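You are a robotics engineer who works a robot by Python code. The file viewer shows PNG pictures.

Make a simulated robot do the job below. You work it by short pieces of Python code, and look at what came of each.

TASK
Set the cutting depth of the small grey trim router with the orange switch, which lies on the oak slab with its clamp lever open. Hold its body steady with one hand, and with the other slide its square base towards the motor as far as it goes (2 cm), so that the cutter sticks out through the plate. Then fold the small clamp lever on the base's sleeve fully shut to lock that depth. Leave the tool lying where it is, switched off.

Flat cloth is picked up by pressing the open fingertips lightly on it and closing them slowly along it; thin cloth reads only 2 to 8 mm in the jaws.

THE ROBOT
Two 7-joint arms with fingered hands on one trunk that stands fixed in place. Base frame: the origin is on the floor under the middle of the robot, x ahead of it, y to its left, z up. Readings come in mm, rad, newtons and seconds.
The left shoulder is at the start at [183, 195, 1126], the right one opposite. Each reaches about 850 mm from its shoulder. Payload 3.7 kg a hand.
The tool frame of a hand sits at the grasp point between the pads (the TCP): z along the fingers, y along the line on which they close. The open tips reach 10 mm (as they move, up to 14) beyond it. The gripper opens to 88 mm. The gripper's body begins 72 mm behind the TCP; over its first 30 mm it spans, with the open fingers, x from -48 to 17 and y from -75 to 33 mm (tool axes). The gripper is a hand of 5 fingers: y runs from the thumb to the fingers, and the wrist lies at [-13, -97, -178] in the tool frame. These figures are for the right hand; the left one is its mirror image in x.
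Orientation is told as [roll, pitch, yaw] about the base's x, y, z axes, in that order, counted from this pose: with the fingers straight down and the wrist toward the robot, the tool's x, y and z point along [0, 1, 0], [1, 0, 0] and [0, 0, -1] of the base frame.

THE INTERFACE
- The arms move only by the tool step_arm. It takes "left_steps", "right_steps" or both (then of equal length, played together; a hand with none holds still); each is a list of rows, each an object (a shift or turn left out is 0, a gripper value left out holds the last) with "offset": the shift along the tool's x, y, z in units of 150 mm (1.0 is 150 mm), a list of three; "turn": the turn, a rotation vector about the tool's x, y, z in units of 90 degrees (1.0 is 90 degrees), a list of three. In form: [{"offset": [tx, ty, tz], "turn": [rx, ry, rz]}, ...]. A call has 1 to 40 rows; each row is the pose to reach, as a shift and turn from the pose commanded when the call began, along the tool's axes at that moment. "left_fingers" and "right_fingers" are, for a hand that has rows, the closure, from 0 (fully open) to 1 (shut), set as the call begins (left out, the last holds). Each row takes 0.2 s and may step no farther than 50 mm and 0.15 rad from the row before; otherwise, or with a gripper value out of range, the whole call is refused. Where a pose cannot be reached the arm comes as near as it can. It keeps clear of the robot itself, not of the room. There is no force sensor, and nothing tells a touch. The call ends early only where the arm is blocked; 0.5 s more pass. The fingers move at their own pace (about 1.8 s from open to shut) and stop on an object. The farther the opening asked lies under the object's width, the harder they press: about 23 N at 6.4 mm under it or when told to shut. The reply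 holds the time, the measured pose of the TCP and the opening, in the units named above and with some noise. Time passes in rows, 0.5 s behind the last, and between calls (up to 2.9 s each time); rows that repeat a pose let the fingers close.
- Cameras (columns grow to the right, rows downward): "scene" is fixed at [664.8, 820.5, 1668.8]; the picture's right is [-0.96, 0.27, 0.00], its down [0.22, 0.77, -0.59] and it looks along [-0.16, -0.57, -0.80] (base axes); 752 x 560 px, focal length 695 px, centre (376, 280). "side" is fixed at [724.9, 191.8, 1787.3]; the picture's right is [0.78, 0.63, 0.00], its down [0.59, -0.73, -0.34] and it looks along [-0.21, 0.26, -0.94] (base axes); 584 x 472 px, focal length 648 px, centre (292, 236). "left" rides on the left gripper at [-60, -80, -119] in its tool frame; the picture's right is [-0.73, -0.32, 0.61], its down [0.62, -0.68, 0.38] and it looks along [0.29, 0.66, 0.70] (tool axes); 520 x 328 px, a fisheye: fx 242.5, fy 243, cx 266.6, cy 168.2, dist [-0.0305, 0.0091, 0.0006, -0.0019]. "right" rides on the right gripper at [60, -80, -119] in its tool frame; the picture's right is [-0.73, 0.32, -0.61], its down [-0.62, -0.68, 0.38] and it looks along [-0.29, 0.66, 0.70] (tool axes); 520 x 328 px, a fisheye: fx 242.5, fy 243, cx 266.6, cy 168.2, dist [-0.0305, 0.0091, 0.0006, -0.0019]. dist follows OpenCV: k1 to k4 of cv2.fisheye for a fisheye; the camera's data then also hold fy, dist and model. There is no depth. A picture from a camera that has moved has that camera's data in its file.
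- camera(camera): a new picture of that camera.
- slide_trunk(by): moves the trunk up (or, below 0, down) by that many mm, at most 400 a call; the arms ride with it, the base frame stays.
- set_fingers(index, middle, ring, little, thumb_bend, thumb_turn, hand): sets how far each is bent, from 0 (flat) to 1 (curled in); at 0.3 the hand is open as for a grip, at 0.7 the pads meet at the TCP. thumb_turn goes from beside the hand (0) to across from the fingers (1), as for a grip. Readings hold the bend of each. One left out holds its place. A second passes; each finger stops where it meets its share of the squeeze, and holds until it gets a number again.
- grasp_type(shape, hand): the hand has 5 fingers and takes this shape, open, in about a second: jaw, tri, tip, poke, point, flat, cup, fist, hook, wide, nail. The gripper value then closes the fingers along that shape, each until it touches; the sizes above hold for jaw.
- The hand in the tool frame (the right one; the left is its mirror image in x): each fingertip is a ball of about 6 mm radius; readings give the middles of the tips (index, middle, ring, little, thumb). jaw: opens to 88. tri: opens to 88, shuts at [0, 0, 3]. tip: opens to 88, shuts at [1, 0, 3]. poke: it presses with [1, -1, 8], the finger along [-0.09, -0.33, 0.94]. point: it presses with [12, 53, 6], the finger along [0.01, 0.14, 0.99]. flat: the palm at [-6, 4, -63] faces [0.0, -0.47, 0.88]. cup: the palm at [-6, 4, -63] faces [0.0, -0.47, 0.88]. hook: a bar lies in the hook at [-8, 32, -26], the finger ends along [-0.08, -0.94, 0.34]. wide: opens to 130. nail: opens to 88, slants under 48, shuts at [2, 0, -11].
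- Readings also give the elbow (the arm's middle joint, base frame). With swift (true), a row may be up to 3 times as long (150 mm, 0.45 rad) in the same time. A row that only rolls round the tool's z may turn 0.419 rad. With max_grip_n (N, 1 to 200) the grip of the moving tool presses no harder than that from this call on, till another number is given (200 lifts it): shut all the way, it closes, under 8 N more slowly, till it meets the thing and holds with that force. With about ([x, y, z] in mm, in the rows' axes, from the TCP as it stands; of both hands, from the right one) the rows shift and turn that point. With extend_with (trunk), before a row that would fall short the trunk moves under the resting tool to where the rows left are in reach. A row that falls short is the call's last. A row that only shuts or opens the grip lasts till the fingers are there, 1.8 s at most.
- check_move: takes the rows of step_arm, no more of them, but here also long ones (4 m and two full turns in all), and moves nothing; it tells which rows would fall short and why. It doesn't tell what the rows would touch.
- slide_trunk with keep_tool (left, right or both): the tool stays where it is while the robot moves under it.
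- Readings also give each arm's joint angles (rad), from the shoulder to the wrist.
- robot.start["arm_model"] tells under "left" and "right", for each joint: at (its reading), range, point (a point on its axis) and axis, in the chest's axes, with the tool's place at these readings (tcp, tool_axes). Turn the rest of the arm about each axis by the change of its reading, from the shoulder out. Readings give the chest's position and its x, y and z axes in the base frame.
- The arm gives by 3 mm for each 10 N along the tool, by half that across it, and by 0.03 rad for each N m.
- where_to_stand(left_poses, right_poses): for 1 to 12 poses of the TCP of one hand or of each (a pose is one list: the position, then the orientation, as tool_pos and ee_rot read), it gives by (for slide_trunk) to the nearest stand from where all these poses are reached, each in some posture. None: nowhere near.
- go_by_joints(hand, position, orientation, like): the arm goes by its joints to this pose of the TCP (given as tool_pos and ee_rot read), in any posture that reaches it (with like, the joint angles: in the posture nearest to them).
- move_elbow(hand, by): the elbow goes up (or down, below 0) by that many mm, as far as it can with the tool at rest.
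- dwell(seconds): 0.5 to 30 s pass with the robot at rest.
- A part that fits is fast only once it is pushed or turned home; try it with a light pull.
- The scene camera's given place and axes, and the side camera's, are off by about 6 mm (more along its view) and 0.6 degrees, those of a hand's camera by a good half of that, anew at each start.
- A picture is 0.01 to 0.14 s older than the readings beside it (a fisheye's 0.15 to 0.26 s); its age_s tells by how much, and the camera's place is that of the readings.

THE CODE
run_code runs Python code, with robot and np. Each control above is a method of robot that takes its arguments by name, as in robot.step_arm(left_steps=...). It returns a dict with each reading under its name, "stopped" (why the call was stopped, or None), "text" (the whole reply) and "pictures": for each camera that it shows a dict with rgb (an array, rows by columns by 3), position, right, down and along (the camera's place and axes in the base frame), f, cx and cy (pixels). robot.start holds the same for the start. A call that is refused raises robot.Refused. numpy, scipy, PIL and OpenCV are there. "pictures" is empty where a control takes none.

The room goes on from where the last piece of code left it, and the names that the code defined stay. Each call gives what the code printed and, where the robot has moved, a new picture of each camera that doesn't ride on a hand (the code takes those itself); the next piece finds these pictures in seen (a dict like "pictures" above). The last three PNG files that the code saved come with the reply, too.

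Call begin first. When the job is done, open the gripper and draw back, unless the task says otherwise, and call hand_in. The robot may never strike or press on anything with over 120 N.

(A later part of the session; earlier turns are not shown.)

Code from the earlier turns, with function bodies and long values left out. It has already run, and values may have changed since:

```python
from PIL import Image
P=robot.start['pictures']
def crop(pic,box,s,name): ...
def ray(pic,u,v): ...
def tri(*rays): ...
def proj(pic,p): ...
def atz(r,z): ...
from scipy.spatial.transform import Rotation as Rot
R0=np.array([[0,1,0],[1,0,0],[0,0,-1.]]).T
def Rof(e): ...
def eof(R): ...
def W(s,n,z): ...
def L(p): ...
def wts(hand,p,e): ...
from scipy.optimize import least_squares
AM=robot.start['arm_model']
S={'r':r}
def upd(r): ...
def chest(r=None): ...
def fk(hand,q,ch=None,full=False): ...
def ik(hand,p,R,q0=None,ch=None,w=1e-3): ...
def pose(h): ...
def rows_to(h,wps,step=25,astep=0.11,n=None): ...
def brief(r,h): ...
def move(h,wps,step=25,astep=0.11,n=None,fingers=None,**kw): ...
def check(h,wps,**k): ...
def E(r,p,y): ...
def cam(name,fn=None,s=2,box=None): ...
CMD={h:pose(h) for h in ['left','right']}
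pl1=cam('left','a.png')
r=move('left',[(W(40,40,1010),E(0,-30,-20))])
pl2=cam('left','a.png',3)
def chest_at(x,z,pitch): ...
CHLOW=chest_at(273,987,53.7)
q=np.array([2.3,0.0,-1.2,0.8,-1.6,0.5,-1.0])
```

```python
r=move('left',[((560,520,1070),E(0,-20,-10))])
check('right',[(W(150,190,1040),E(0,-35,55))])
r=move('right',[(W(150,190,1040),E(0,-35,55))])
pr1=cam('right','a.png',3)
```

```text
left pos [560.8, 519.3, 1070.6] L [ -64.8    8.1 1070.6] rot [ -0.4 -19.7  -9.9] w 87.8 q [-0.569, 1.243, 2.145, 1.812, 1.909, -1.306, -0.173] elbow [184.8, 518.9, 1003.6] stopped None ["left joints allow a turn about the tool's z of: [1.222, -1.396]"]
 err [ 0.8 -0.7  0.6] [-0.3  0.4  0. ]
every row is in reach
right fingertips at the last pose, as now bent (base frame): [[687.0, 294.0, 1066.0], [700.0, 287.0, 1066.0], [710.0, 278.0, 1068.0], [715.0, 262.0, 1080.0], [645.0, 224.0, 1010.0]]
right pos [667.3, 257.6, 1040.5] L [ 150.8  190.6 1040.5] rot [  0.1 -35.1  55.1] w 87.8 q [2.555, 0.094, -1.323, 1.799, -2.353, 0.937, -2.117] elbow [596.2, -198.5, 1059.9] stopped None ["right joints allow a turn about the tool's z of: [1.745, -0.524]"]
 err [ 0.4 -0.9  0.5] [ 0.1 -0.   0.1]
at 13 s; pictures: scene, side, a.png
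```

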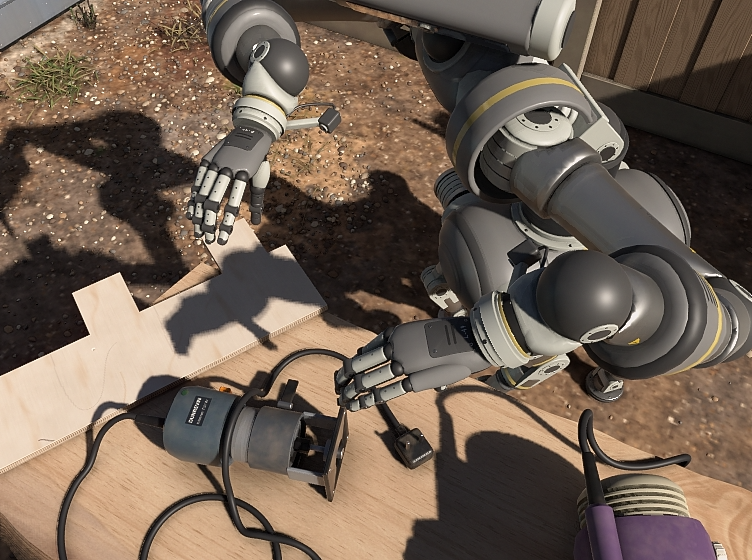

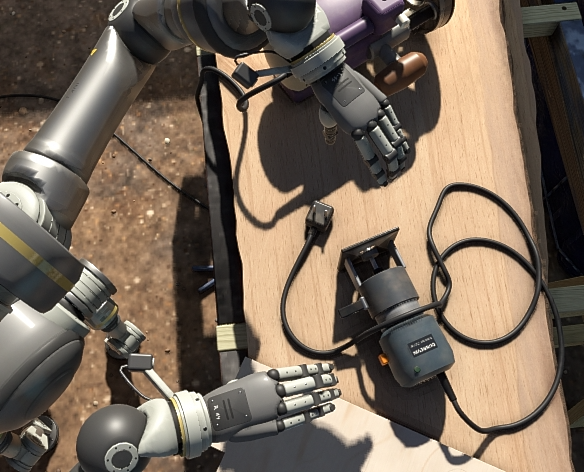

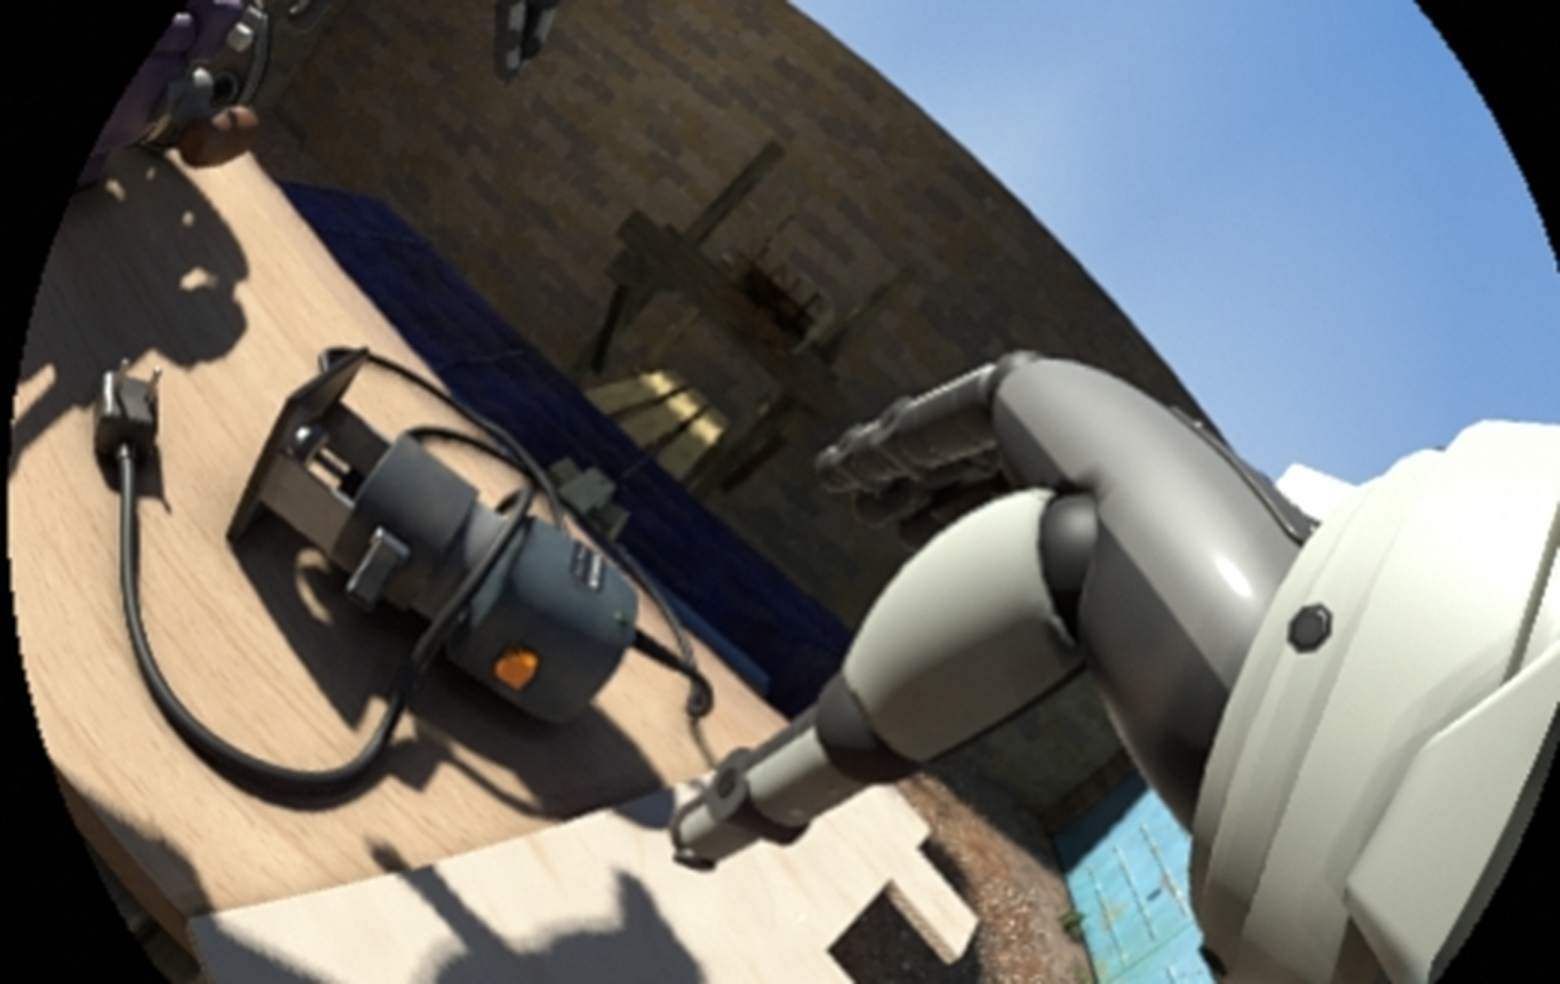

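```python
r=upd(robot.slide_trunk(by=-33,keep_tool='both'));print(r['chest position'],r['chest axes'],r['trunk travel left (down, up)'],r['left_elbow'],r['right_elbow'])
CMD={h:pose(h) for h in ['left','right']}
FT={}
for b in [0,0.1,0.2,0.3,0.4,0.5,0.6,0.7,0.85,1.0]:
    r=upd(robot.set_fingers(hand='right',index=b,middle=b,ring=b,little=b,thumb_bend=0.0,thumb_turn=0.97))
    FT[b]=np.array(r['right_fingertips']);print(b,r['right_bend'],r['right_fingertips'])
robot.set_fingers(hand='right',index=0,middle=0,ring=0,little=0)
TT={}
for b in [0,0.15,0.3,0.5,0.7]:
    r=upd(robot.set_fingers(hand='right',thumb_bend=b))
    TT[b]=np.array(r['right_fingertips'][4]);print(b,r['right_bend'],TT[b])
robot.set_fingers(hand='right',thumb_bend=0)
for t in [0.8,0.6,0.3,1.0]:
    r=upd(robot.set_fingers(hand='right',thumb_turn=t));print(t,r['right_bend'],r['right_fingertips'][4])
r=upd(robot.grasp_type(shape='wide',hand='right'));print(r['right_bend'],r['right_fingertips'],r['right_width'])
```

```text
[259.0, -1.0, 1010.3] [[0.6532, 0.0, -0.7572], [0.0, 1.0, 0.0], [0.7572, 0.0, 0.6532]] [-27.0, 389.0] [189.5, 517.9, 997.9] [598.2, -197.3, 1053.5]
0 [0.14, 0.05, 0.01, 0.03, 0.04, 0.96] [[7.9, 66.2, -7.9], [-9.5, 84.3, -11.5], [-27.4, 81.9, -20.5], [-44.6, 62.4, -28.0], [6.4, -66.5, -5.7]]
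0.1 [0.09, 0.1, 0.1, 0.1, 0.06, 0.95] [[7.4, 71.9, -10.6], [-9.4, 78.3, -5.7], [-25.4, 73.1, -11.2], [-42.4, 59.9, -25.2], [6.4, -66.5, -5.7]]
0.2 [0.22, 0.2, 0.2, 0.23, 0.0, 0.96] [[6.2, 58.0, -2.5], [-9.1, 65.1, 0.1], [-25.0, 62.1, -4.0], [-37.6, 53.0, -18.6], [6.4, -66.5, -5.7]]
0.3 [0.31, 0.3, 0.3, 0.33, 0.0, 0.96] [[5.6, 49.0, 2.8], [-9.8, 49.6, 2.9], [-22.3, 50.3, 0.5], [-35.1, 45.0, -15.0], [6.4, -66.5, -5.7]]
0.4 [0.31, 0.4, 0.4, 0.41, 0.0, 0.94] [[6.2, 50.1, 3.1], [-8.6, 38.7, 3.4], [-22.5, 40.1, 0.2], [-34.5, 39.7, -11.9], [6.4, -66.5, -5.7]]
0.5 [0.48, 0.49, 0.5, 0.43, 0.0, 0.96] [[5.3, 30.3, 4.0], [-8.5, 28.1, 3.5], [-23.4, 28.6, -0.3], [-38.4, 37.4, -11.5], [6.4, -66.5, -5.7]]
0.6 [0.59, 0.6, 0.6, 0.47, 0.0, 0.96] [[4.6, 17.0, 4.2], [-9.2, 17.3, 3.9], [-22.8, 17.6, -0.3], [-39.1, 32.0, -8.5], [6.4, -66.5, -5.7]]
0.7 [0.69, 0.7, 0.7, 0.7, 0.0, 0.96] [[5.4, 5.9, 4.3], [-9.1, 6.2, 2.4], [-23.2, 7.1, 0.1], [-36.5, 7.7, -10.5], [6.4, -66.5, -5.7]]
0.85 [0.76, 0.81, 0.8, 0.8, 0.0, 0.96] [[5.2, -5.8, -5.6], [-8.0, -10.7, -13.9], [-19.9, -12.2, -16.4], [-28.7, -8.6, -21.8], [6.4, -66.5, -5.7]]
1.0 [0.85, 0.93, 0.92, 0.91, 0.0, 0.96] [[2.3, -15.1, -21.4], [-8.1, -14.9, -37.6], [-19.1, -18.4, -39.7], [-27.7, -15.3, -42.5], [6.4, -66.5, -5.7]]
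0 [0.09, 0.22, 0.24, 0.31, 0.0, 0.96] [  6.4 -66.5  -5.7]
0.15 [0.0, 0.01, 0.02, 0.0, 0.24, 0.96] [  5.7 -61.4  -2.7]
0.3 [0.0, 0.0, 0.0, 0.0, 0.32, 0.99] [  4.5 -51.4   0.5]
0.5 [0.0, 0.0, 0.0, 0.0, 0.32, 1.0] [  1.4 -39.7   3.4]
0.7 [0.0, 0.0, 0.0, 0.0, 0.32, 1.0] [  2.3 -13.2   5.1]
0.8 [0.0, 0.0, 0.0, 0.0, 0.02, 0.77] [27.2, -66.9, -10.1]
0.6 [0.0, 0.0, 0.0, 0.0, 0.04, 0.62] [49.1, -64.1, -18.2]
0.3 [0.0, 0.0, 0.0, 0.0, 0.06, 0.38] [72.3, -56.5, -37.4]
1.0 [0.0, 0.0, 0.0, 0.0, 0.05, 0.8] [24.4, -66.5, -8.5]
[0.11, 0.13, 0.11, 0.0, 0.0, 1.0] [[6.0, 71.5, -12.9], [-8.6, 73.7, -10.4], [-23.8, 72.0, -14.8], [-38.9, 67.1, -33.0], [-1.6, -70.9, -11.5]] 129.3
at 38 s; pictures: scene, side
```

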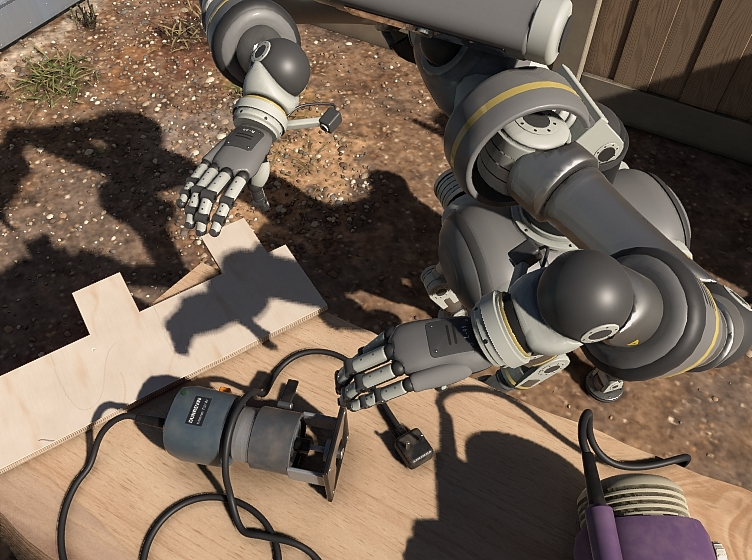

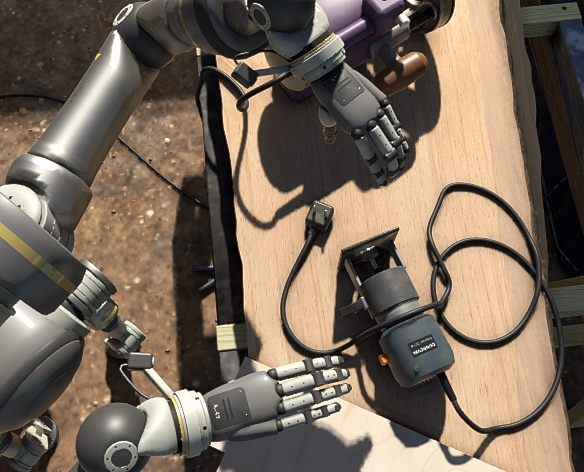

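```python
crop(pr1,(60,100,240,260),7,'a.png')
crop(pl1,(300,90,430,260),7,'b.png')
crop(pl2,(270,170,420,328),7,'c.png')
```

```text
at 38 s; pictures: a.png, b.png, c.png
```

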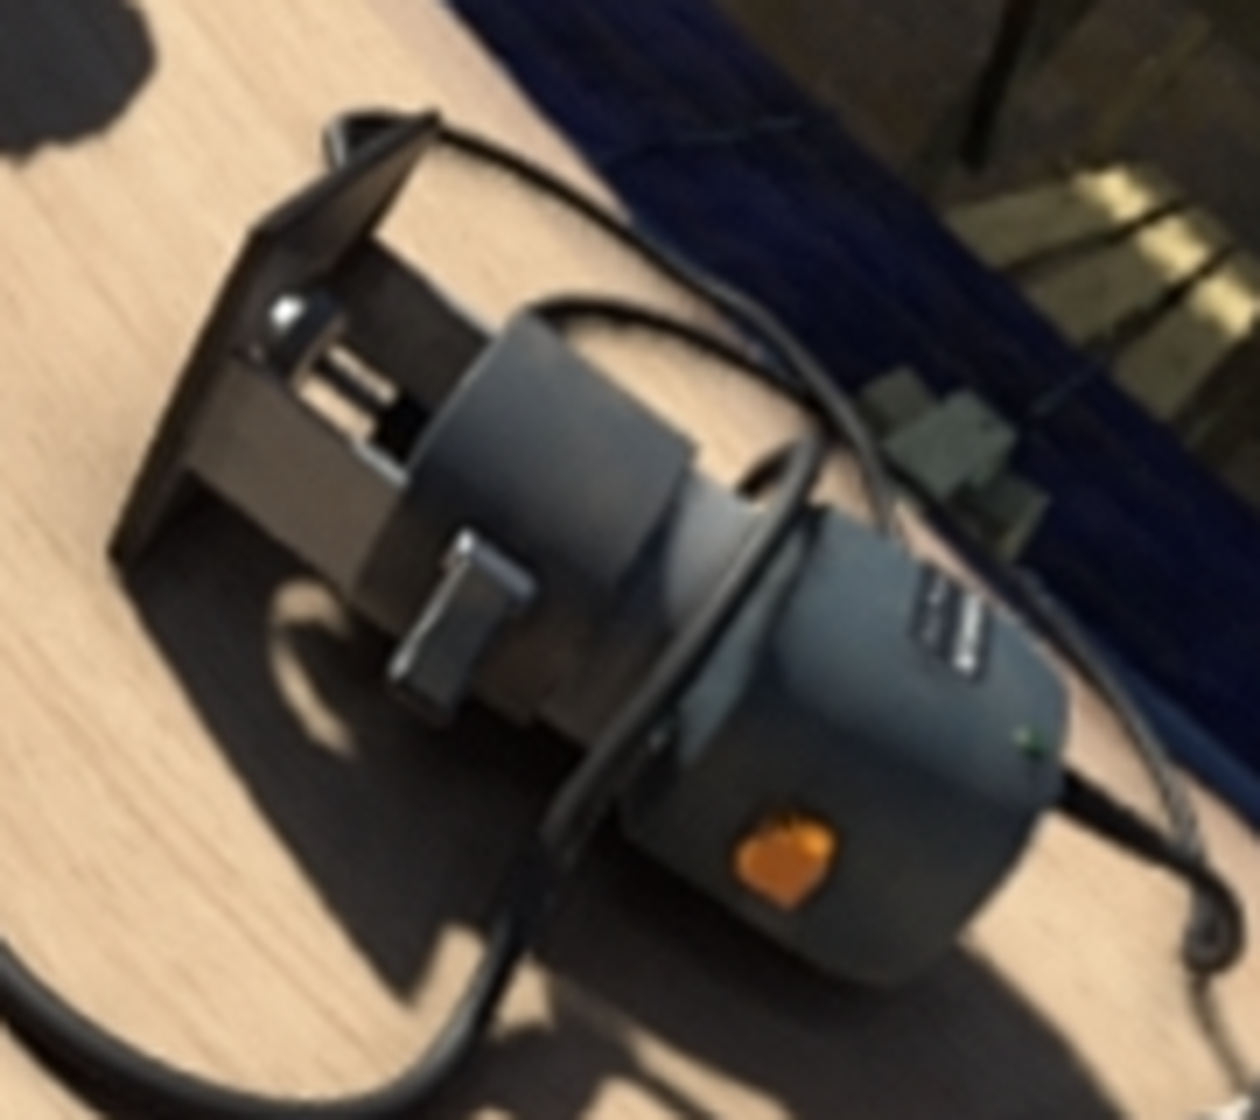

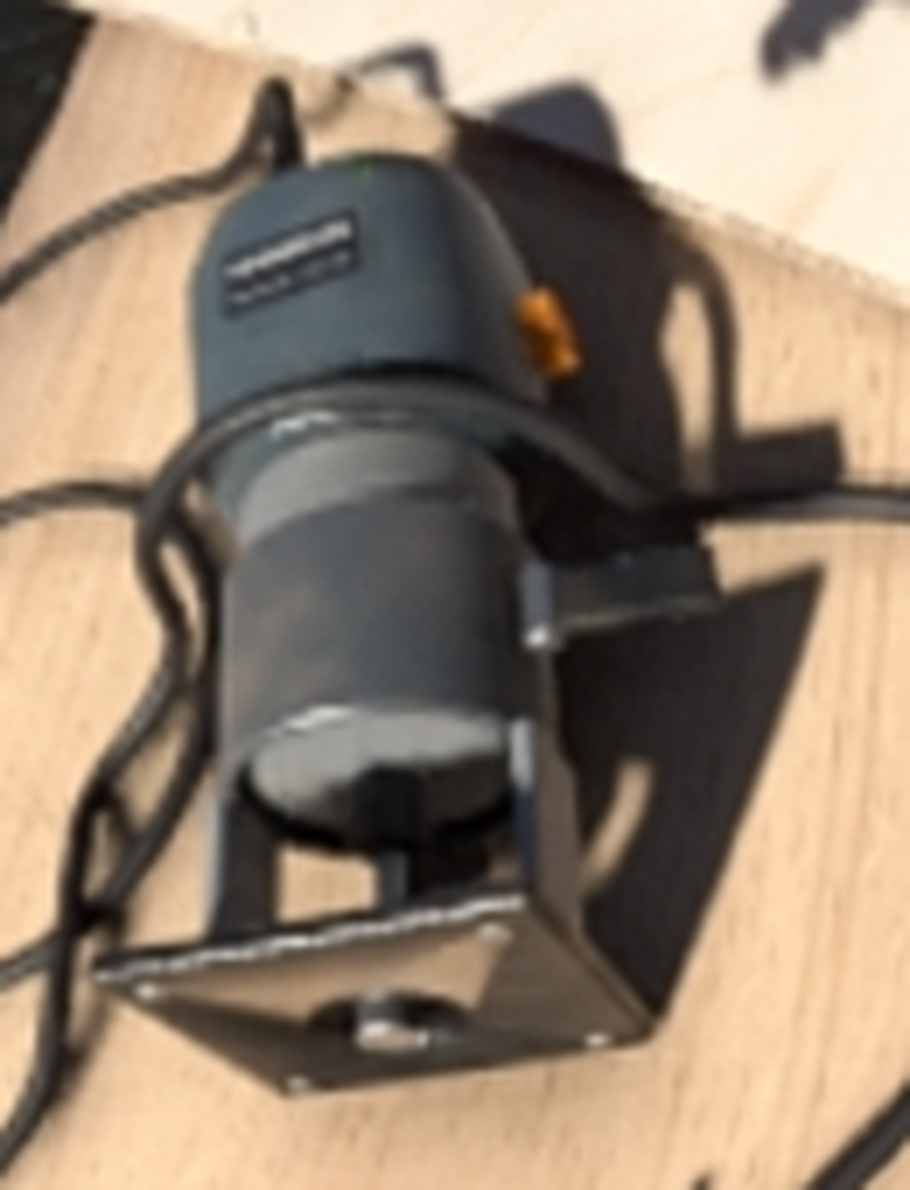

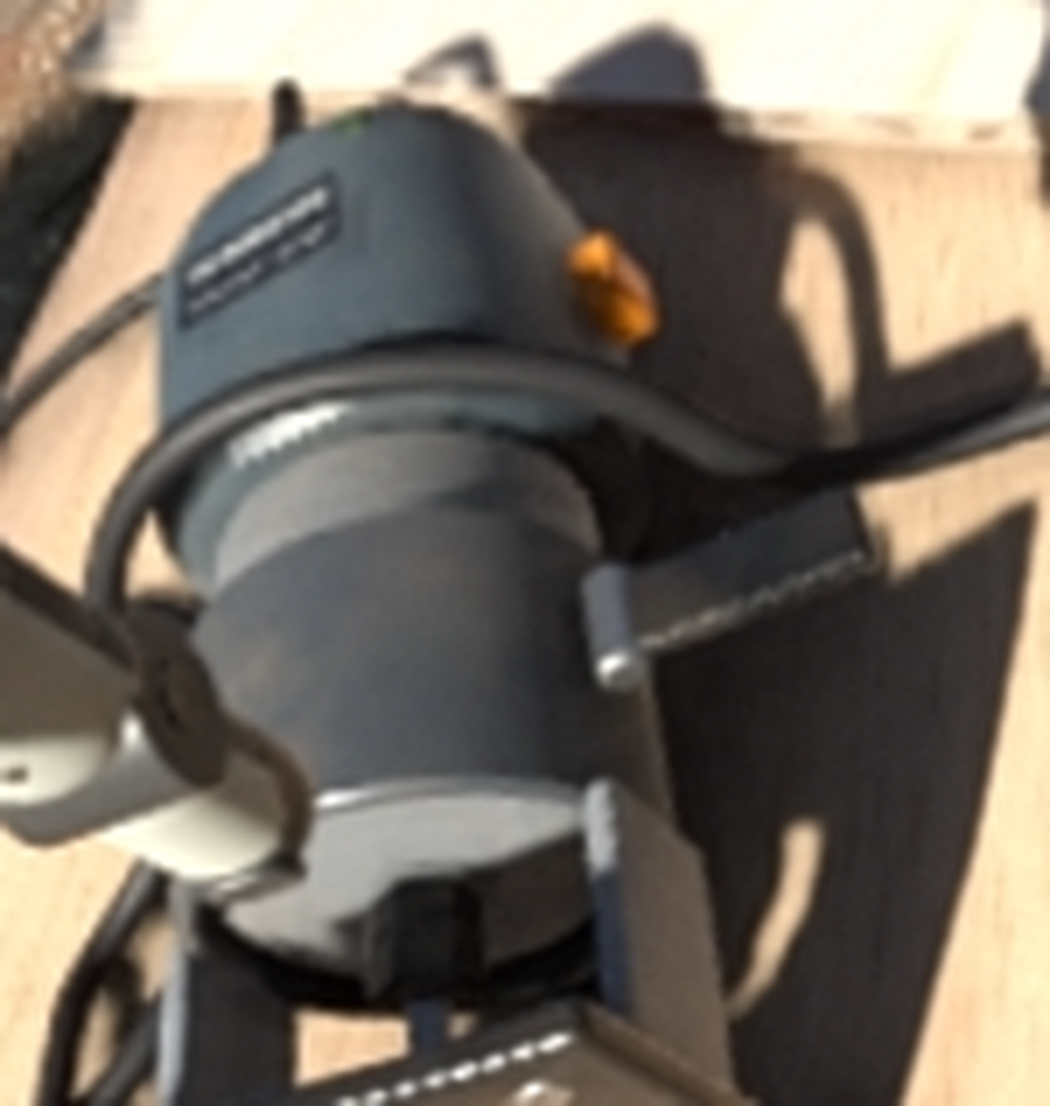

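```python
def px(box,s,u,v): return (box[0]+u/s-.5,box[1]+v/s-.5)
V={'sc':(P['scene'],'scene',(130,330),4),'sd':(P['side'],'side',(270,190),4),'r1':(pr1,'right',(60,100),7),'l1':(pl1,'left',(300,90),7),'l2':(pl2,'left',(270,170),7)}
OB={'led':{'sc':(216,248),'sd':(588,717),'r1':(1030,745),'l1':(368,170),'l2':(352,124)},
'switch':{'sc':(382,238),'sd':(452,680),'r1':(785,862),'l1':(553,335),'l2':(618,290)},
'levertip':{'sc':(655,200),'sd':(281,495),'r1':(418,700),'l1':(712,570),'l2':(862,525)},
'hingeFront':{'sc':(645,301),'sd':(371,431),'r1':(463,547),'l1':(541,636),'l2':(618,670)},
'plateTN':{'sc':(853,287),'sd':(289,241),'r1':(252,237),'l1':(524,897),'l2':(580,1012)},
'plateTF':{'sc':(778,585),'sd':(514,152),'r1':(435,118),'l1':(98,968)},
'plateBN':{'sc':(876,420),'sd':(272,318),'r1':(112,555),'l1':(655,1032)},
'plateBF':{'sc':(803,686),'l1':(287,1094)},
'labelA':{'sc':(263,264),'sd':(572,668),'r1':(975,682),'l1':(354,208),'l2':(337,172)},
'labelB':{'sc':(221,376),'sd':(668,632),'l1':(222,262),'l2':(180,272)},
'labelC':{'sc':(287,384),'sd':(648,576),'r1':(925,565),'l1':(225,318),'l2':(181,328)},
'labelD':{'sc':(328,273),'sd':(550,613),'r1':(910,645),'l1':(358,272),'l2':(342,238)},
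}
cams=['scene','side','left','right']
def corr(pic,x):
    Rc=np.array([pic['right'],pic['down'],pic['along']]).T
    R2=Rc@Rot.from_rotvec(x[3:]).as_matrix()
    q=dict(pic);q['position']=pic['position']+Rc@x[:3];q['right'],q['down'],q['along']=R2.T
    return q
names=list(OB)
X0=np.array([tri(*[ray(V[v][0],*px(V[v][2],V[v][3],*uv)) for v,uv in OB[k].items()])[0] for k in names])
def res(x):
    C=x[:24].reshape(4,6);X=x[24:].reshape(-1,3);o=[]
    for i,c in enumerate(cams):
        sg=(5,0.008) if i<2 else (2.5,0.005)
        o+=list(C[i,:3]/sg[0])+list(C[i,3:]/sg[1])
    pc={v:corr(V[v][0],C[cams.index(V[v][1])]) for v in V}
    for k,p in zip(names,X):
        for v,uv in OB[k].items():
            o+=list((proj(pc[v],p)-px(V[v][2],V[v][3],*uv))/0.8)
    return np.array(o)
s=least_squares(res,np.r_[np.zeros(24),X0.ravel()],loss='soft_l1',x_scale=np.r_[np.tile([1,1,1,.002,.002,.002],4),np.ones(X0.size)])
CC=dict(zip(cams,s.x[:24].reshape(4,6)));print(CC,np.sqrt(np.mean(s.fun[24:]**2)))
XX=dict(zip(names,s.x[24:].reshape(-1,3)))
for k in names: print(k,XX[k].round(1),L(XX[k]).round(1))
```

```text
{'scene': array([ 1.61 ,  0.905,  7.134, -0.007,  0.   ,  0.008]), 'side': array([ 1.322,  0.007,  0.337,  0.002,  0.001, -0.005]), 'left': array([-3.584,  0.696,  1.437, -0.002, -0.007, -0.002]), 'right': array([ 0.126,  0.451, -2.897, -0.003, -0.001, -0.001])} 0.7122912545525724
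led [777.2 393.7 925.1] [185.1  19.1 925.1]
switch [734.6 383.9 885.6] [151.9  47.5 885.6]
levertip [650.4 396.3 891. ] [ 71.6  75.5 891. ]
hingeFront [660.7 432.9 898.4] [ 63.7  38.4 898.4]
plateTN [600.8 461.2 927.3] [ -2.5  41.  927.3]
plateTF [642.9 538.9 927.1] [ -1.2 -47.4 927.1]
plateBN [600.7 462.  840.5] [ -2.9  40.4 840.5]
plateBF [641.4 539.  840.6] [ -2.5 -46.8 840.6]
labelA [764.1 403.7 928.1] [168.9  16.3 928.1]
labelB [781.5 435.  927.3] [169.8 -19.5 927.3]
labelC [764.6 443.3 928. ] [151. -19. 928.]
labelD [747.5 412.5 927.8] [150.1  16.2 927.8]
at 38 s; pictures: none, as the robot has not moved
```

```python
from PIL import ImageDraw
c0=np.array([621.5,500.3,0]);ya=np.radians(-28.3)
A=np.array([np.cos(ya),np.sin(ya),0]);N=np.array([np.sin(ya),-np.cos(ya),0])
for k in names: print(k,L(XX[k]).round(1))
def ring(s,a,b,p=2,k=48):
    t=np.linspace(0,2*np.pi,k+1)
    return [W(s,a*np.sign(np.cos(x))*abs(np.cos(x))**(2/p),884+b*np.sign(np.sin(x))*abs(np.sin(x))**(2/p)) for x in t]
def overlay(pic,camn,box,s,curves,fn,pts=()):
    pc=corr(pic,CC[camn])
    im=Image.fromarray(pic['rgb']).crop(box);im=im.resize((im.width*s,im.height*s),Image.LANCZOS);d=ImageDraw.Draw(im)
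    f=lambda p:tuple((proj(pc,p)+.5-np.array(box[:2]))*s)
    for c in curves: d.line([f(p) for p in c],fill=(0,255,0),width=1)
    for p in pts:
        u,v=f(p);d.ellipse((u-4,v-4,u+4,v+4),outline=(255,0,0))
    im.save(fn)
def model(ds=0):
    return [[W(ds,n,z) for n,z in [(44,928),(-44,928),(-44,840),(44,840),(44,928)]],ring(52+ds,37,37),ring(100+ds,37,37),ring(128,40,44,4),ring(190,40,44,4)]
overlay(P['scene'],'scene',(130,350,380,520),5,model(),'a.png')
overlay(P['side'],'side',(320,210,480,410),6,model(),'b.png')
overlay(pr1,'right',(60,100,240,260),7,model(),'c.png')
```

```text
led [187.6  20.  925.1]
switch [154.8  48.8 885.6]
levertip [ 74.8  77.8 891. ]
hingeFront [ 66.4  40.8 898.4]
plateTN [  0.3  44.2 927.3]
plateTF [  0.5 -44.2 927.1]
plateBN [ -0.1  43.6 840.5]
plateBF [ -0.8 -43.5 840.6]
labelA [171.3  17.5 928.1]
labelB [171.9 -18.4 927.3]
labelC [153.  -17.7 928. ]
labelD [152.6  17.6 927.8]
at 38 s; pictures: a.png, b.png, c.png
```

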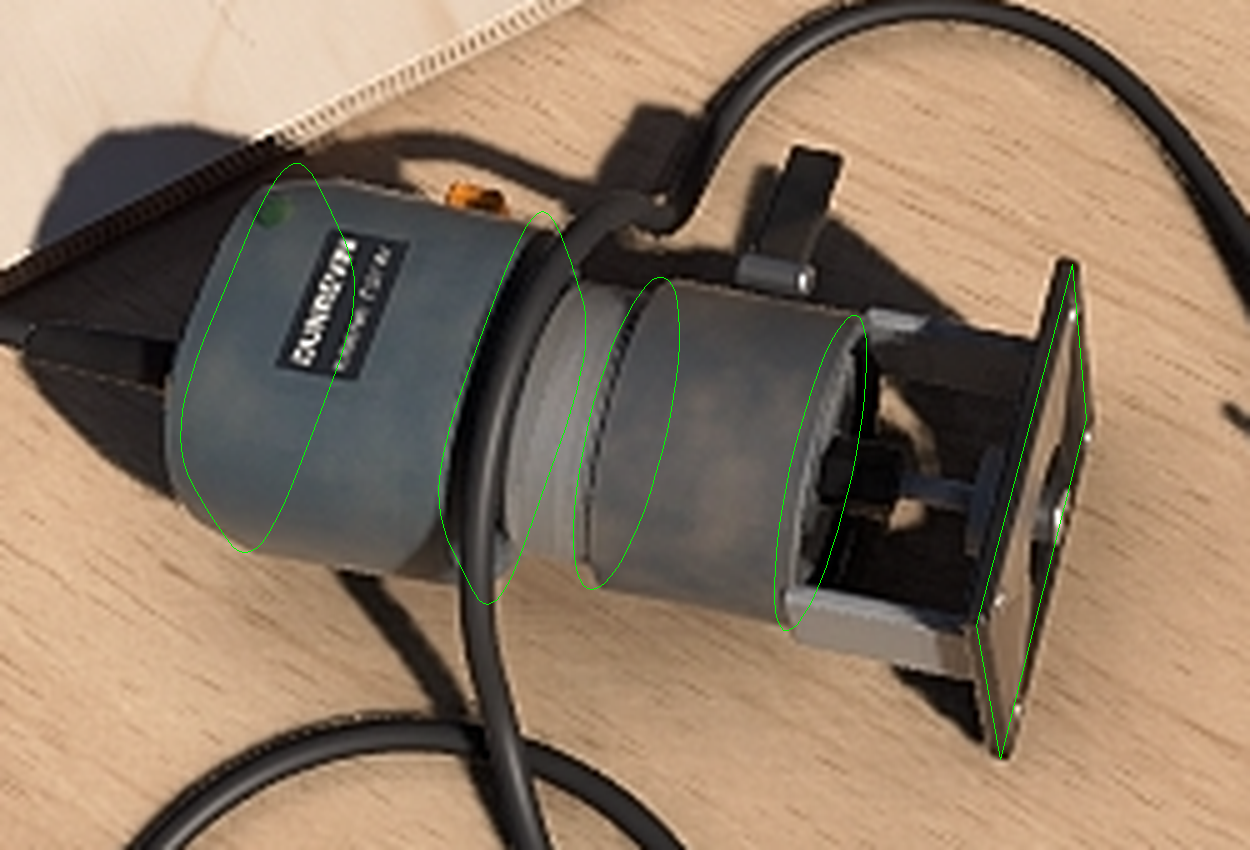

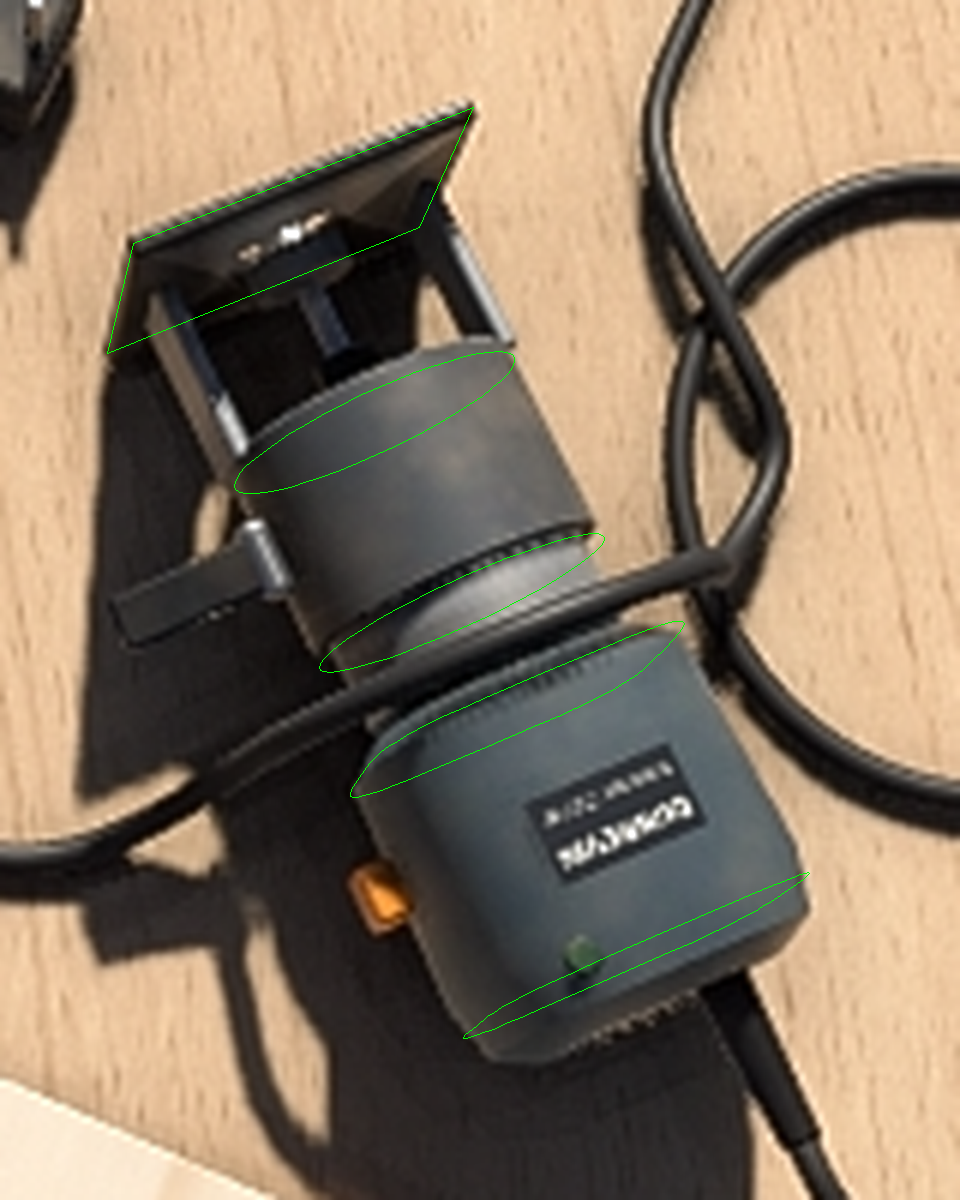

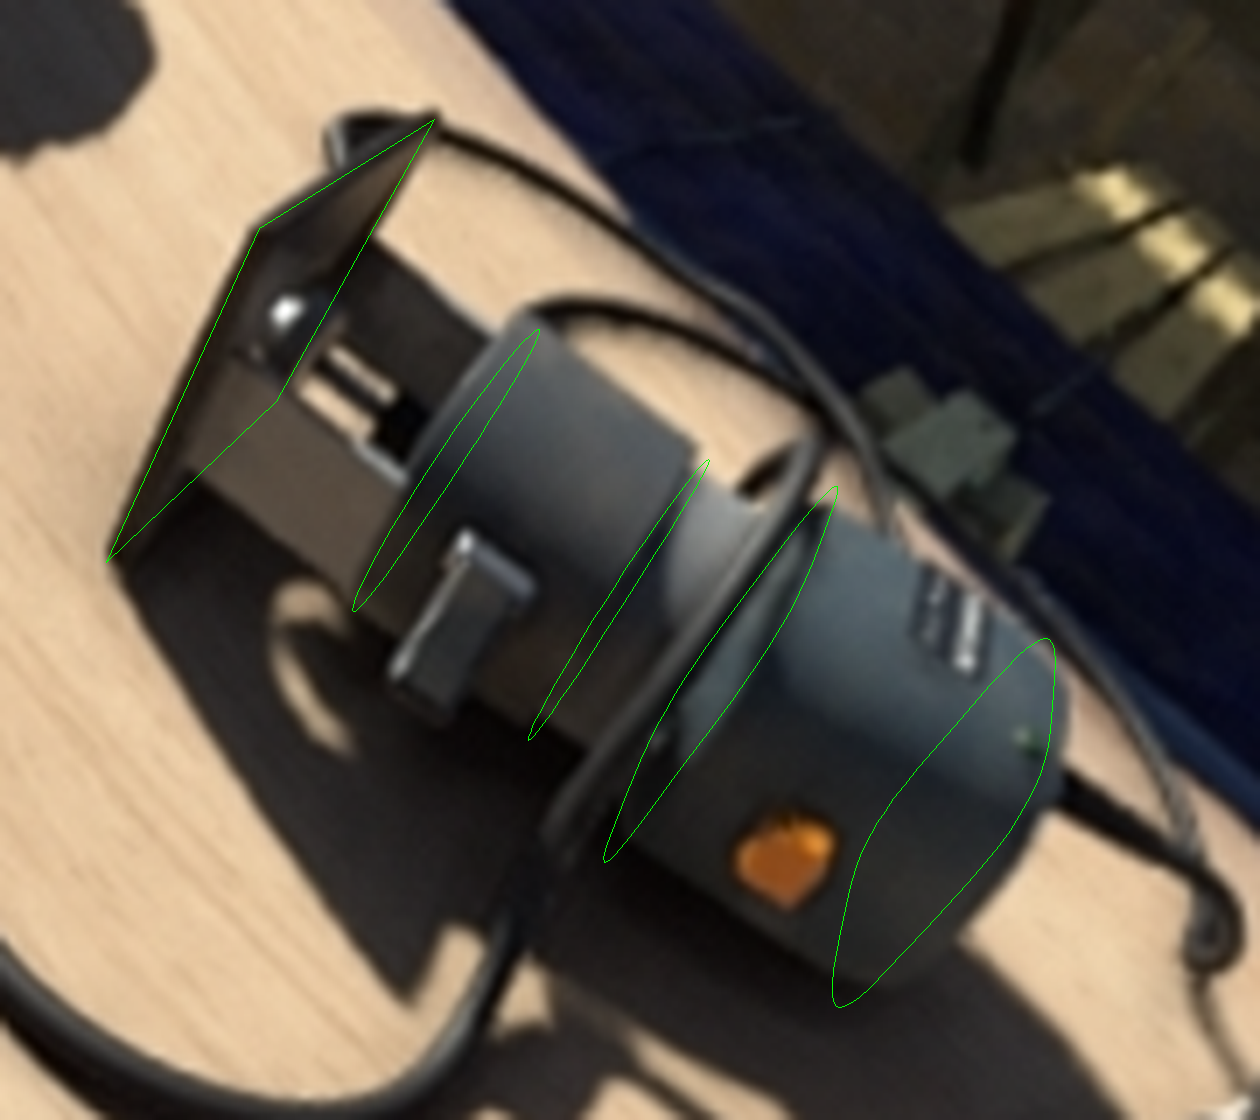

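```python
from scipy.optimize import minimize
def Rloc(roll,pitch,dyaw):
    # dyaw about z relative to the cross direction, pitch about the tool x, roll about the cross direction
    return Rot.from_euler('z',ya+np.pi/2+np.radians(dyaw)).as_matrix()@Rot.from_euler('x',np.radians(roll)).as_matrix()@Rot.from_euler('y',np.radians(pitch)).as_matrix()@R0
lo,hi=np.array(AM['right']['range']).T
def maxreach(R,s,z,ch,q0):
    def con(q):
        p,RR=fk('right',q,ch);l=L(p)
        return np.r_[(l[0]-s)/100,(l[2]-z)/100,Rot.from_matrix(RR@R.T).as_rotvec()]
    o=minimize(lambda q:L(fk('right',q,ch)[0])[1]/100,q0,constraints={'type':'eq','fun':con},bounds=list(zip(lo+.015,hi-.015)),method='SLSQP',options={'maxiter':60})
    return o.fun*100,o.x,np.abs(con(o.x)).max()
CHLOW=chest_at(274,984,53.9)
for chn,ch in [('now',chest()),('low',CHLOW)]:
  for dyaw in [0,12]:
    for pitch in [-10,-20,-30,-40,-50]:
        f,q,c=maxreach(Rloc(0,pitch,dyaw),180,900,ch,np.array([2.52,-0.38,-1.57,0.88,-2.21,0.29,-2.48]))
        print(chn,dyaw,pitch,round(f,1),q.round(2),round(c,3))
```

```text
now 0 -10 70.8 [ 2.58 -0.39 -1.57  0.83 -1.58  0.81 -2.94] 0.0
now 0 -20 43.9 [ 2.52 -0.39 -1.57  0.84 -1.71  0.62 -2.88] 0.0
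now 0 -30 22.3 [ 2.45 -0.39 -1.57  0.85 -1.89  0.44 -2.76] 0.0
now 0 -40 6.7 [ 2.38 -0.39 -1.57  0.85 -2.24  0.26 -2.5 ] 0.0
now 0 -50 -0.7 [ 2.22 -0.39 -1.42  0.85 -2.85  0.17 -2.17] 0.0
now 12 -10 158.7 [ 2.55 -0.06 -1.53  1.33 -1.57  0.82 -2.99] 0.0
now 12 -20 126.2 [ 2.55 -0.08 -1.61  1.3  -1.57  0.57 -2.99] 0.0
now 12 -30 95.7 [ 2.54 -0.11 -1.69  1.24 -1.57  0.32 -2.99] 0.0
now 12 -40 19.8 [ 2.57 -0.39 -1.96  0.79 -2.85 -0.18 -1.49] 0.0
now 12 -50 6.0 [ 2.36 -0.39 -1.69  0.71 -2.85 -0.19 -1.85] 0.0
low 0 -10 66.1 [ 2.73 -0.39 -1.57  0.86 -1.54  0.83 -2.91] 0.0
low 0 -20 38.7 [ 2.67 -0.39 -1.57  0.87 -1.68  0.65 -2.83] 0.0
low 0 -30 16.3 [ 2.6  -0.39 -1.57  0.88 -1.88  0.47 -2.7 ] 0.0
low 0 -40 -0.1 [ 2.53 -0.39 -1.57  0.89 -2.25  0.3  -2.43] 0.0
low 0 -50 -8.9 [ 2.37 -0.39 -1.45  0.89 -2.85  0.21 -2.07] 0.0
low 12 -10 142.3 [ 2.65 -0.1  -1.47  1.29 -1.57  0.88 -2.99] 0.0
low 12 -20 109.7 [ 2.65 -0.12 -1.55  1.25 -1.57  0.63 -2.99] 0.0
low 12 -30 78.9 [ 2.64 -0.15 -1.62  1.2  -1.57  0.39 -2.99] 0.0
low 12 -40 52.5 [ 2.61 -0.19 -1.7   1.13 -1.57  0.14 -2.99] 0.0
low 12 -50 -3.4 [ 2.51 -0.39 -1.69  0.76 -2.85 -0.15 -1.79] 0.0
at 38 s; pictures: none, as the robot has not moved
```

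```python
for chn,ch in [('now',chest()),('low',CHLOW)]:
  for dyaw in [0,10,18]:
    for pitch in [-20,-27,-33,-40]:
        f,q,c=maxreach(Rloc(0,pitch,dyaw),177,893,ch,np.array([2.52,-0.38,-1.57,0.88,1.3,-0.4,0.4]))
        print(chn,dyaw,pitch,round(f,1),q.round(2),round(c,3))
crop(P['scene'],(540,380,752,560),5,'a.png')
crop(P['side'],(180,0,470,140),4,'b.png')
```

```text
now 0 -20 43.9 [ 2.5  -0.39 -1.57  0.85  1.4  -0.62  0.29] 0.0
now 0 -27 28.3 [ 2.46 -0.39 -1.57  0.86  1.28 -0.49  0.36] 0.0
now 0 -33 17.2 [ 2.42 -0.39 -1.57  0.86  1.13 -0.38  0.46] 0.0
now 0 -40 7.1 [ 2.36 -0.39 -1.57  0.85  0.84 -0.26  0.68] 0.0
now 10 -20 47.7 [ 2.5  -0.39 -1.57  0.77  1.78 -0.61 -0.17] 0.0
now 10 -27 32.4 [ 2.46 -0.39 -1.57  0.76  1.8  -0.47 -0.22] 0.0
now 10 -33 21.5 [ 2.42 -0.39 -1.57  0.76  1.85 -0.36 -0.31] 0.0
now 10 -40 11.7 [ 2.37 -0.39 -1.57  0.75  2.03 -0.23 -0.53] 0.0
now 18 -20 55.6 [ 2.5  -0.39 -1.57  0.7   2.04 -0.67 -0.5 ] 0.0
now 18 -27 41.0 [ 2.46 -0.39 -1.57  0.69  2.15 -0.56 -0.62] 0.0
now 18 -33 30.8 [ 2.42 -0.39 -1.57  0.68  2.29 -0.47 -0.79] 0.0
now 18 -40 21.7 [ 2.37 -0.39 -1.57  0.67  2.54 -0.39 -1.06] 0.0
low 0 -20 38.6 [ 2.65 -0.39 -1.57  0.88  1.43 -0.65  0.33] 0.0
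low 0 -27 22.5 [ 2.61 -0.39 -1.57  0.89  1.29 -0.52  0.41] 0.0
low 0 -33 10.9 [ 2.56 -0.39 -1.57  0.89  1.13 -0.42  0.53] 0.0
low 0 -40 0.2 [ 2.51 -0.39 -1.57  0.9   0.84 -0.3   0.75] 0.0
low 10 -20 41.5 [ 2.65 -0.39 -1.57  0.8   1.79 -0.63 -0.11] 0.0
low 10 -27 25.5 [ 2.6  -0.39 -1.57  0.8   1.78 -0.49 -0.14] 0.0
low 10 -33 14.0 [ 2.56 -0.39 -1.57  0.79  1.8  -0.37 -0.19] 0.0
low 10 -40 3.5 [ 2.51 -0.39 -1.57  0.79  1.88 -0.24 -0.32] 0.0
low 18 -20 48.7 [ 2.64 -0.39 -1.57  0.73  2.05 -0.68 -0.43] 0.0
low 18 -27 33.4 [ 2.6  -0.39 -1.57  0.73  2.13 -0.56 -0.54] 0.0
low 18 -33 22.5 [ 2.56 -0.39 -1.57  0.72  2.25 -0.46 -0.68] 0.0
low 18 -40 12.5 [ 2.51 -0.39 -1.57  0.71  2.47 -0.37 -0.94] 0.0
at 38 s; pictures: a.png, b.png
```

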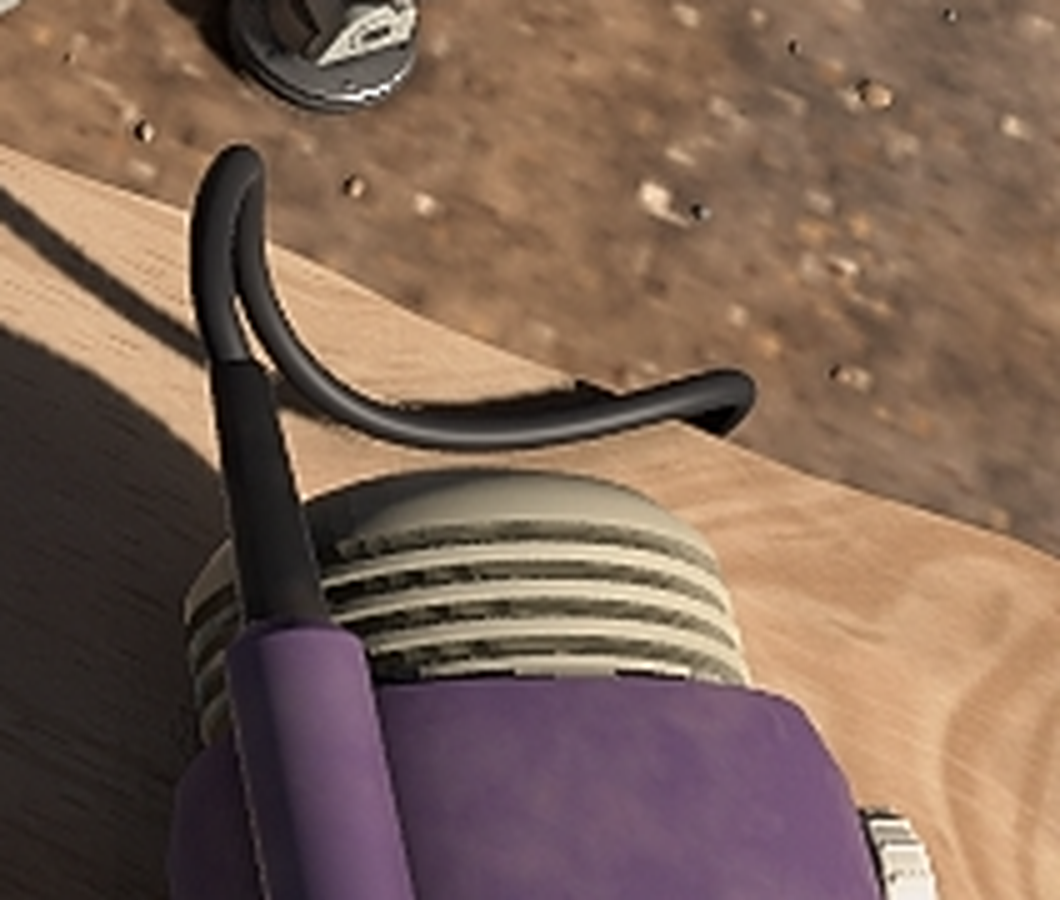

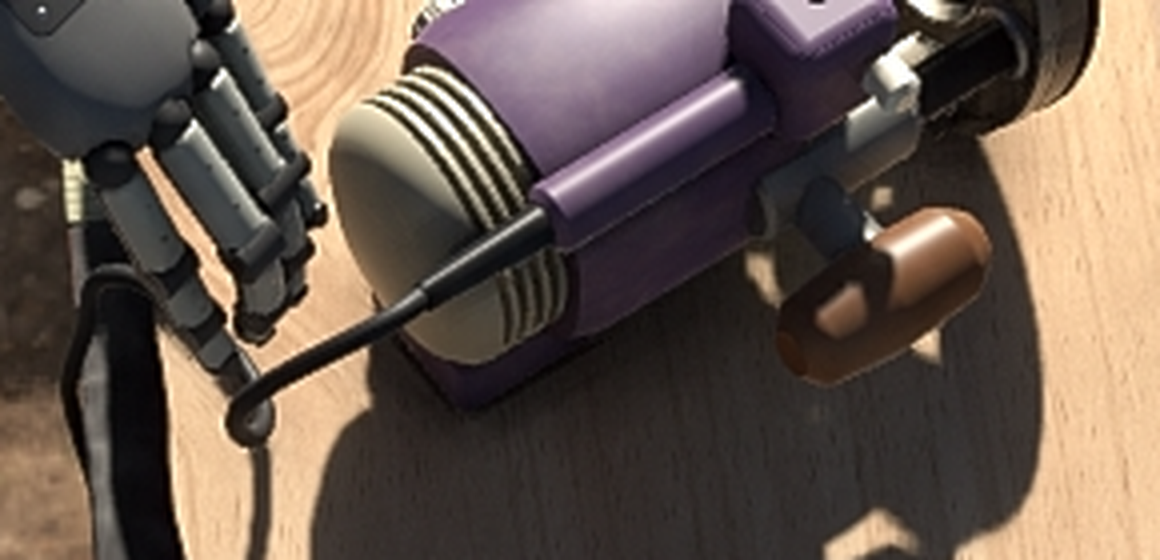

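```python
r=upd(robot.move_elbow(hand='left',by=110));brief(r,'left')
r=upd(robot.slide_trunk(by=-27));print(r['text'])
CMD={h:pose(h) for h in ['left','right']}
```

```text
left pos [560.8, 519.6, 1070.4] L [ -62.6   11.8 1070.4] rot [ -0.3 -19.7  -9.9] w 87.8 q [-1.147, 1.025, 2.416, 1.805, 2.238, -1.012, -0.353] elbow [138.2, 491.8, 1082.7] stopped None ['left hand out of reach, approached as far as the arm can: row 1']
time_s: 40.7
left_tool_pos: [559.0, 519.1, 1056.6]
left_ee_rot: [-0.007, -0.343, -0.172]
left_width: 87.8
left_shape: jaw
left_bend: [0.3, 0.3, 0.3, 0.3, 0.3, 0.97]
left_fingertips: [[-5.7, 49.2, 1.6], [8.5, 50.0, 3.0], [23.2, 49.9, 0.4], [36.3, 48.7, -15.5], [-0.3, -50.3, 1.2]]
left_joint angles: [-1.119, 0.997, 2.395, 1.819, 2.267, -0.997, -0.375]
left_elbow: [136.5, 485.9, 1074.2]
left hand out of reach, approached as far as the arm can: row 1 (row 1: the arm would meet the robot's body; short by 13.0 mm and 0.0 rad)
right_tool_pos: [667.6, 257.8, 1025.6]
right_ee_rot: [-0.001, -0.61, 0.957]
right_width: 129.7
right_shape: wide
right_bend: [0.13, 0.15, 0.12, 0.0, 0.0, 1.0]
right_fingertips: [[4.5, 70.2, -11.5], [-8.8, 70.3, -10.5], [-23.0, 70.2, -14.1], [-38.3, 64.1, -31.5], [0.4, -70.7, -12.9]]
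right_joint angles: [2.613, 0.087, -1.311, 1.819, -2.351, 0.97, -2.105]
right_elbow: [605.5, -193.5, 1038.4]
trunk travel left (down, up): [-13.0, 403.0]
chest position: [262.8, 0.2, 1000.3]
chest axes: [[0.6266, 0.0, -0.7793], [0.0, 1.0, 0.0], [0.7793, 0.0, 0.6266]]
at 41 s; pictures: scene, side
```

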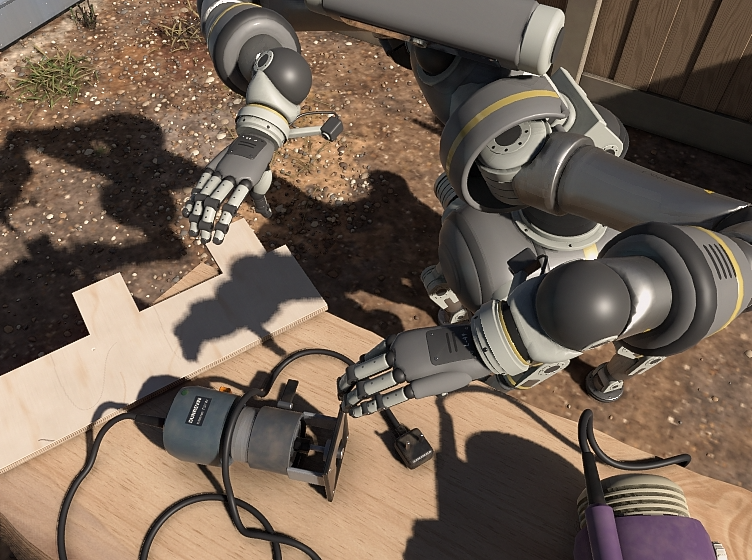

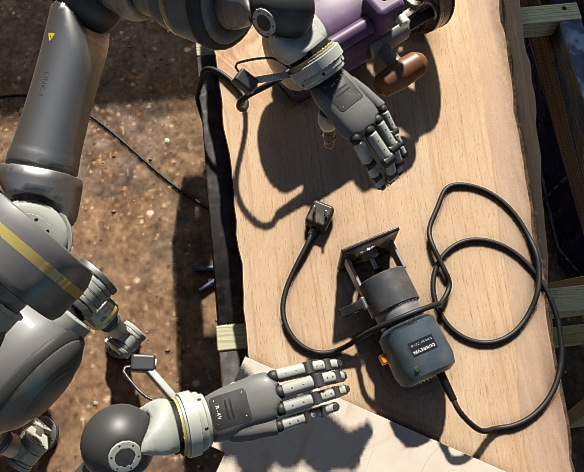

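```python
Rg=Rloc(0,-33,7)
p=W(190,170,1050)
q,e=ik('right',p,Rg,[2.55,0,-1.4,1.6,1.3,-0.8,0.3],w=2);print(q,e)
def gbj(h,p,R,like=None):
    kw={} if like is None else {'like':[float(x) for x in like]}
    r=upd(robot.go_by_joints(hand=h,position=[float(x) for x in p],orientation=[float(x) for x in eof(R)],**kw));brief(r,h)
    CMD[h]=(np.array(p,float),R) if np.linalg.norm(pose(h)[0]-p)<4 else pose(h)
    return r
r=gbj('right',p,Rg,q)
print(r['chest position'],r['trunk travel left (down, up)'])
```

```text
[ 2.605  0.088 -1.248  1.54   1.288 -0.746  0.422] 0.003664972230111547
right pos [708.6, 259.9, 1049.7] L [ 190.7  170.4 1049.7] rot [ -0.1 -33.2  68.6] w 129.7 q [2.716, 0.119, -1.384, 1.545, 1.361, -0.627, 0.476] elbow [597.5, -206.8, 1072.9] stopped None []
[262.5, 0.2, 1000.4] [-13.0, 403.0]
at 46 s; pictures: scene, side
```

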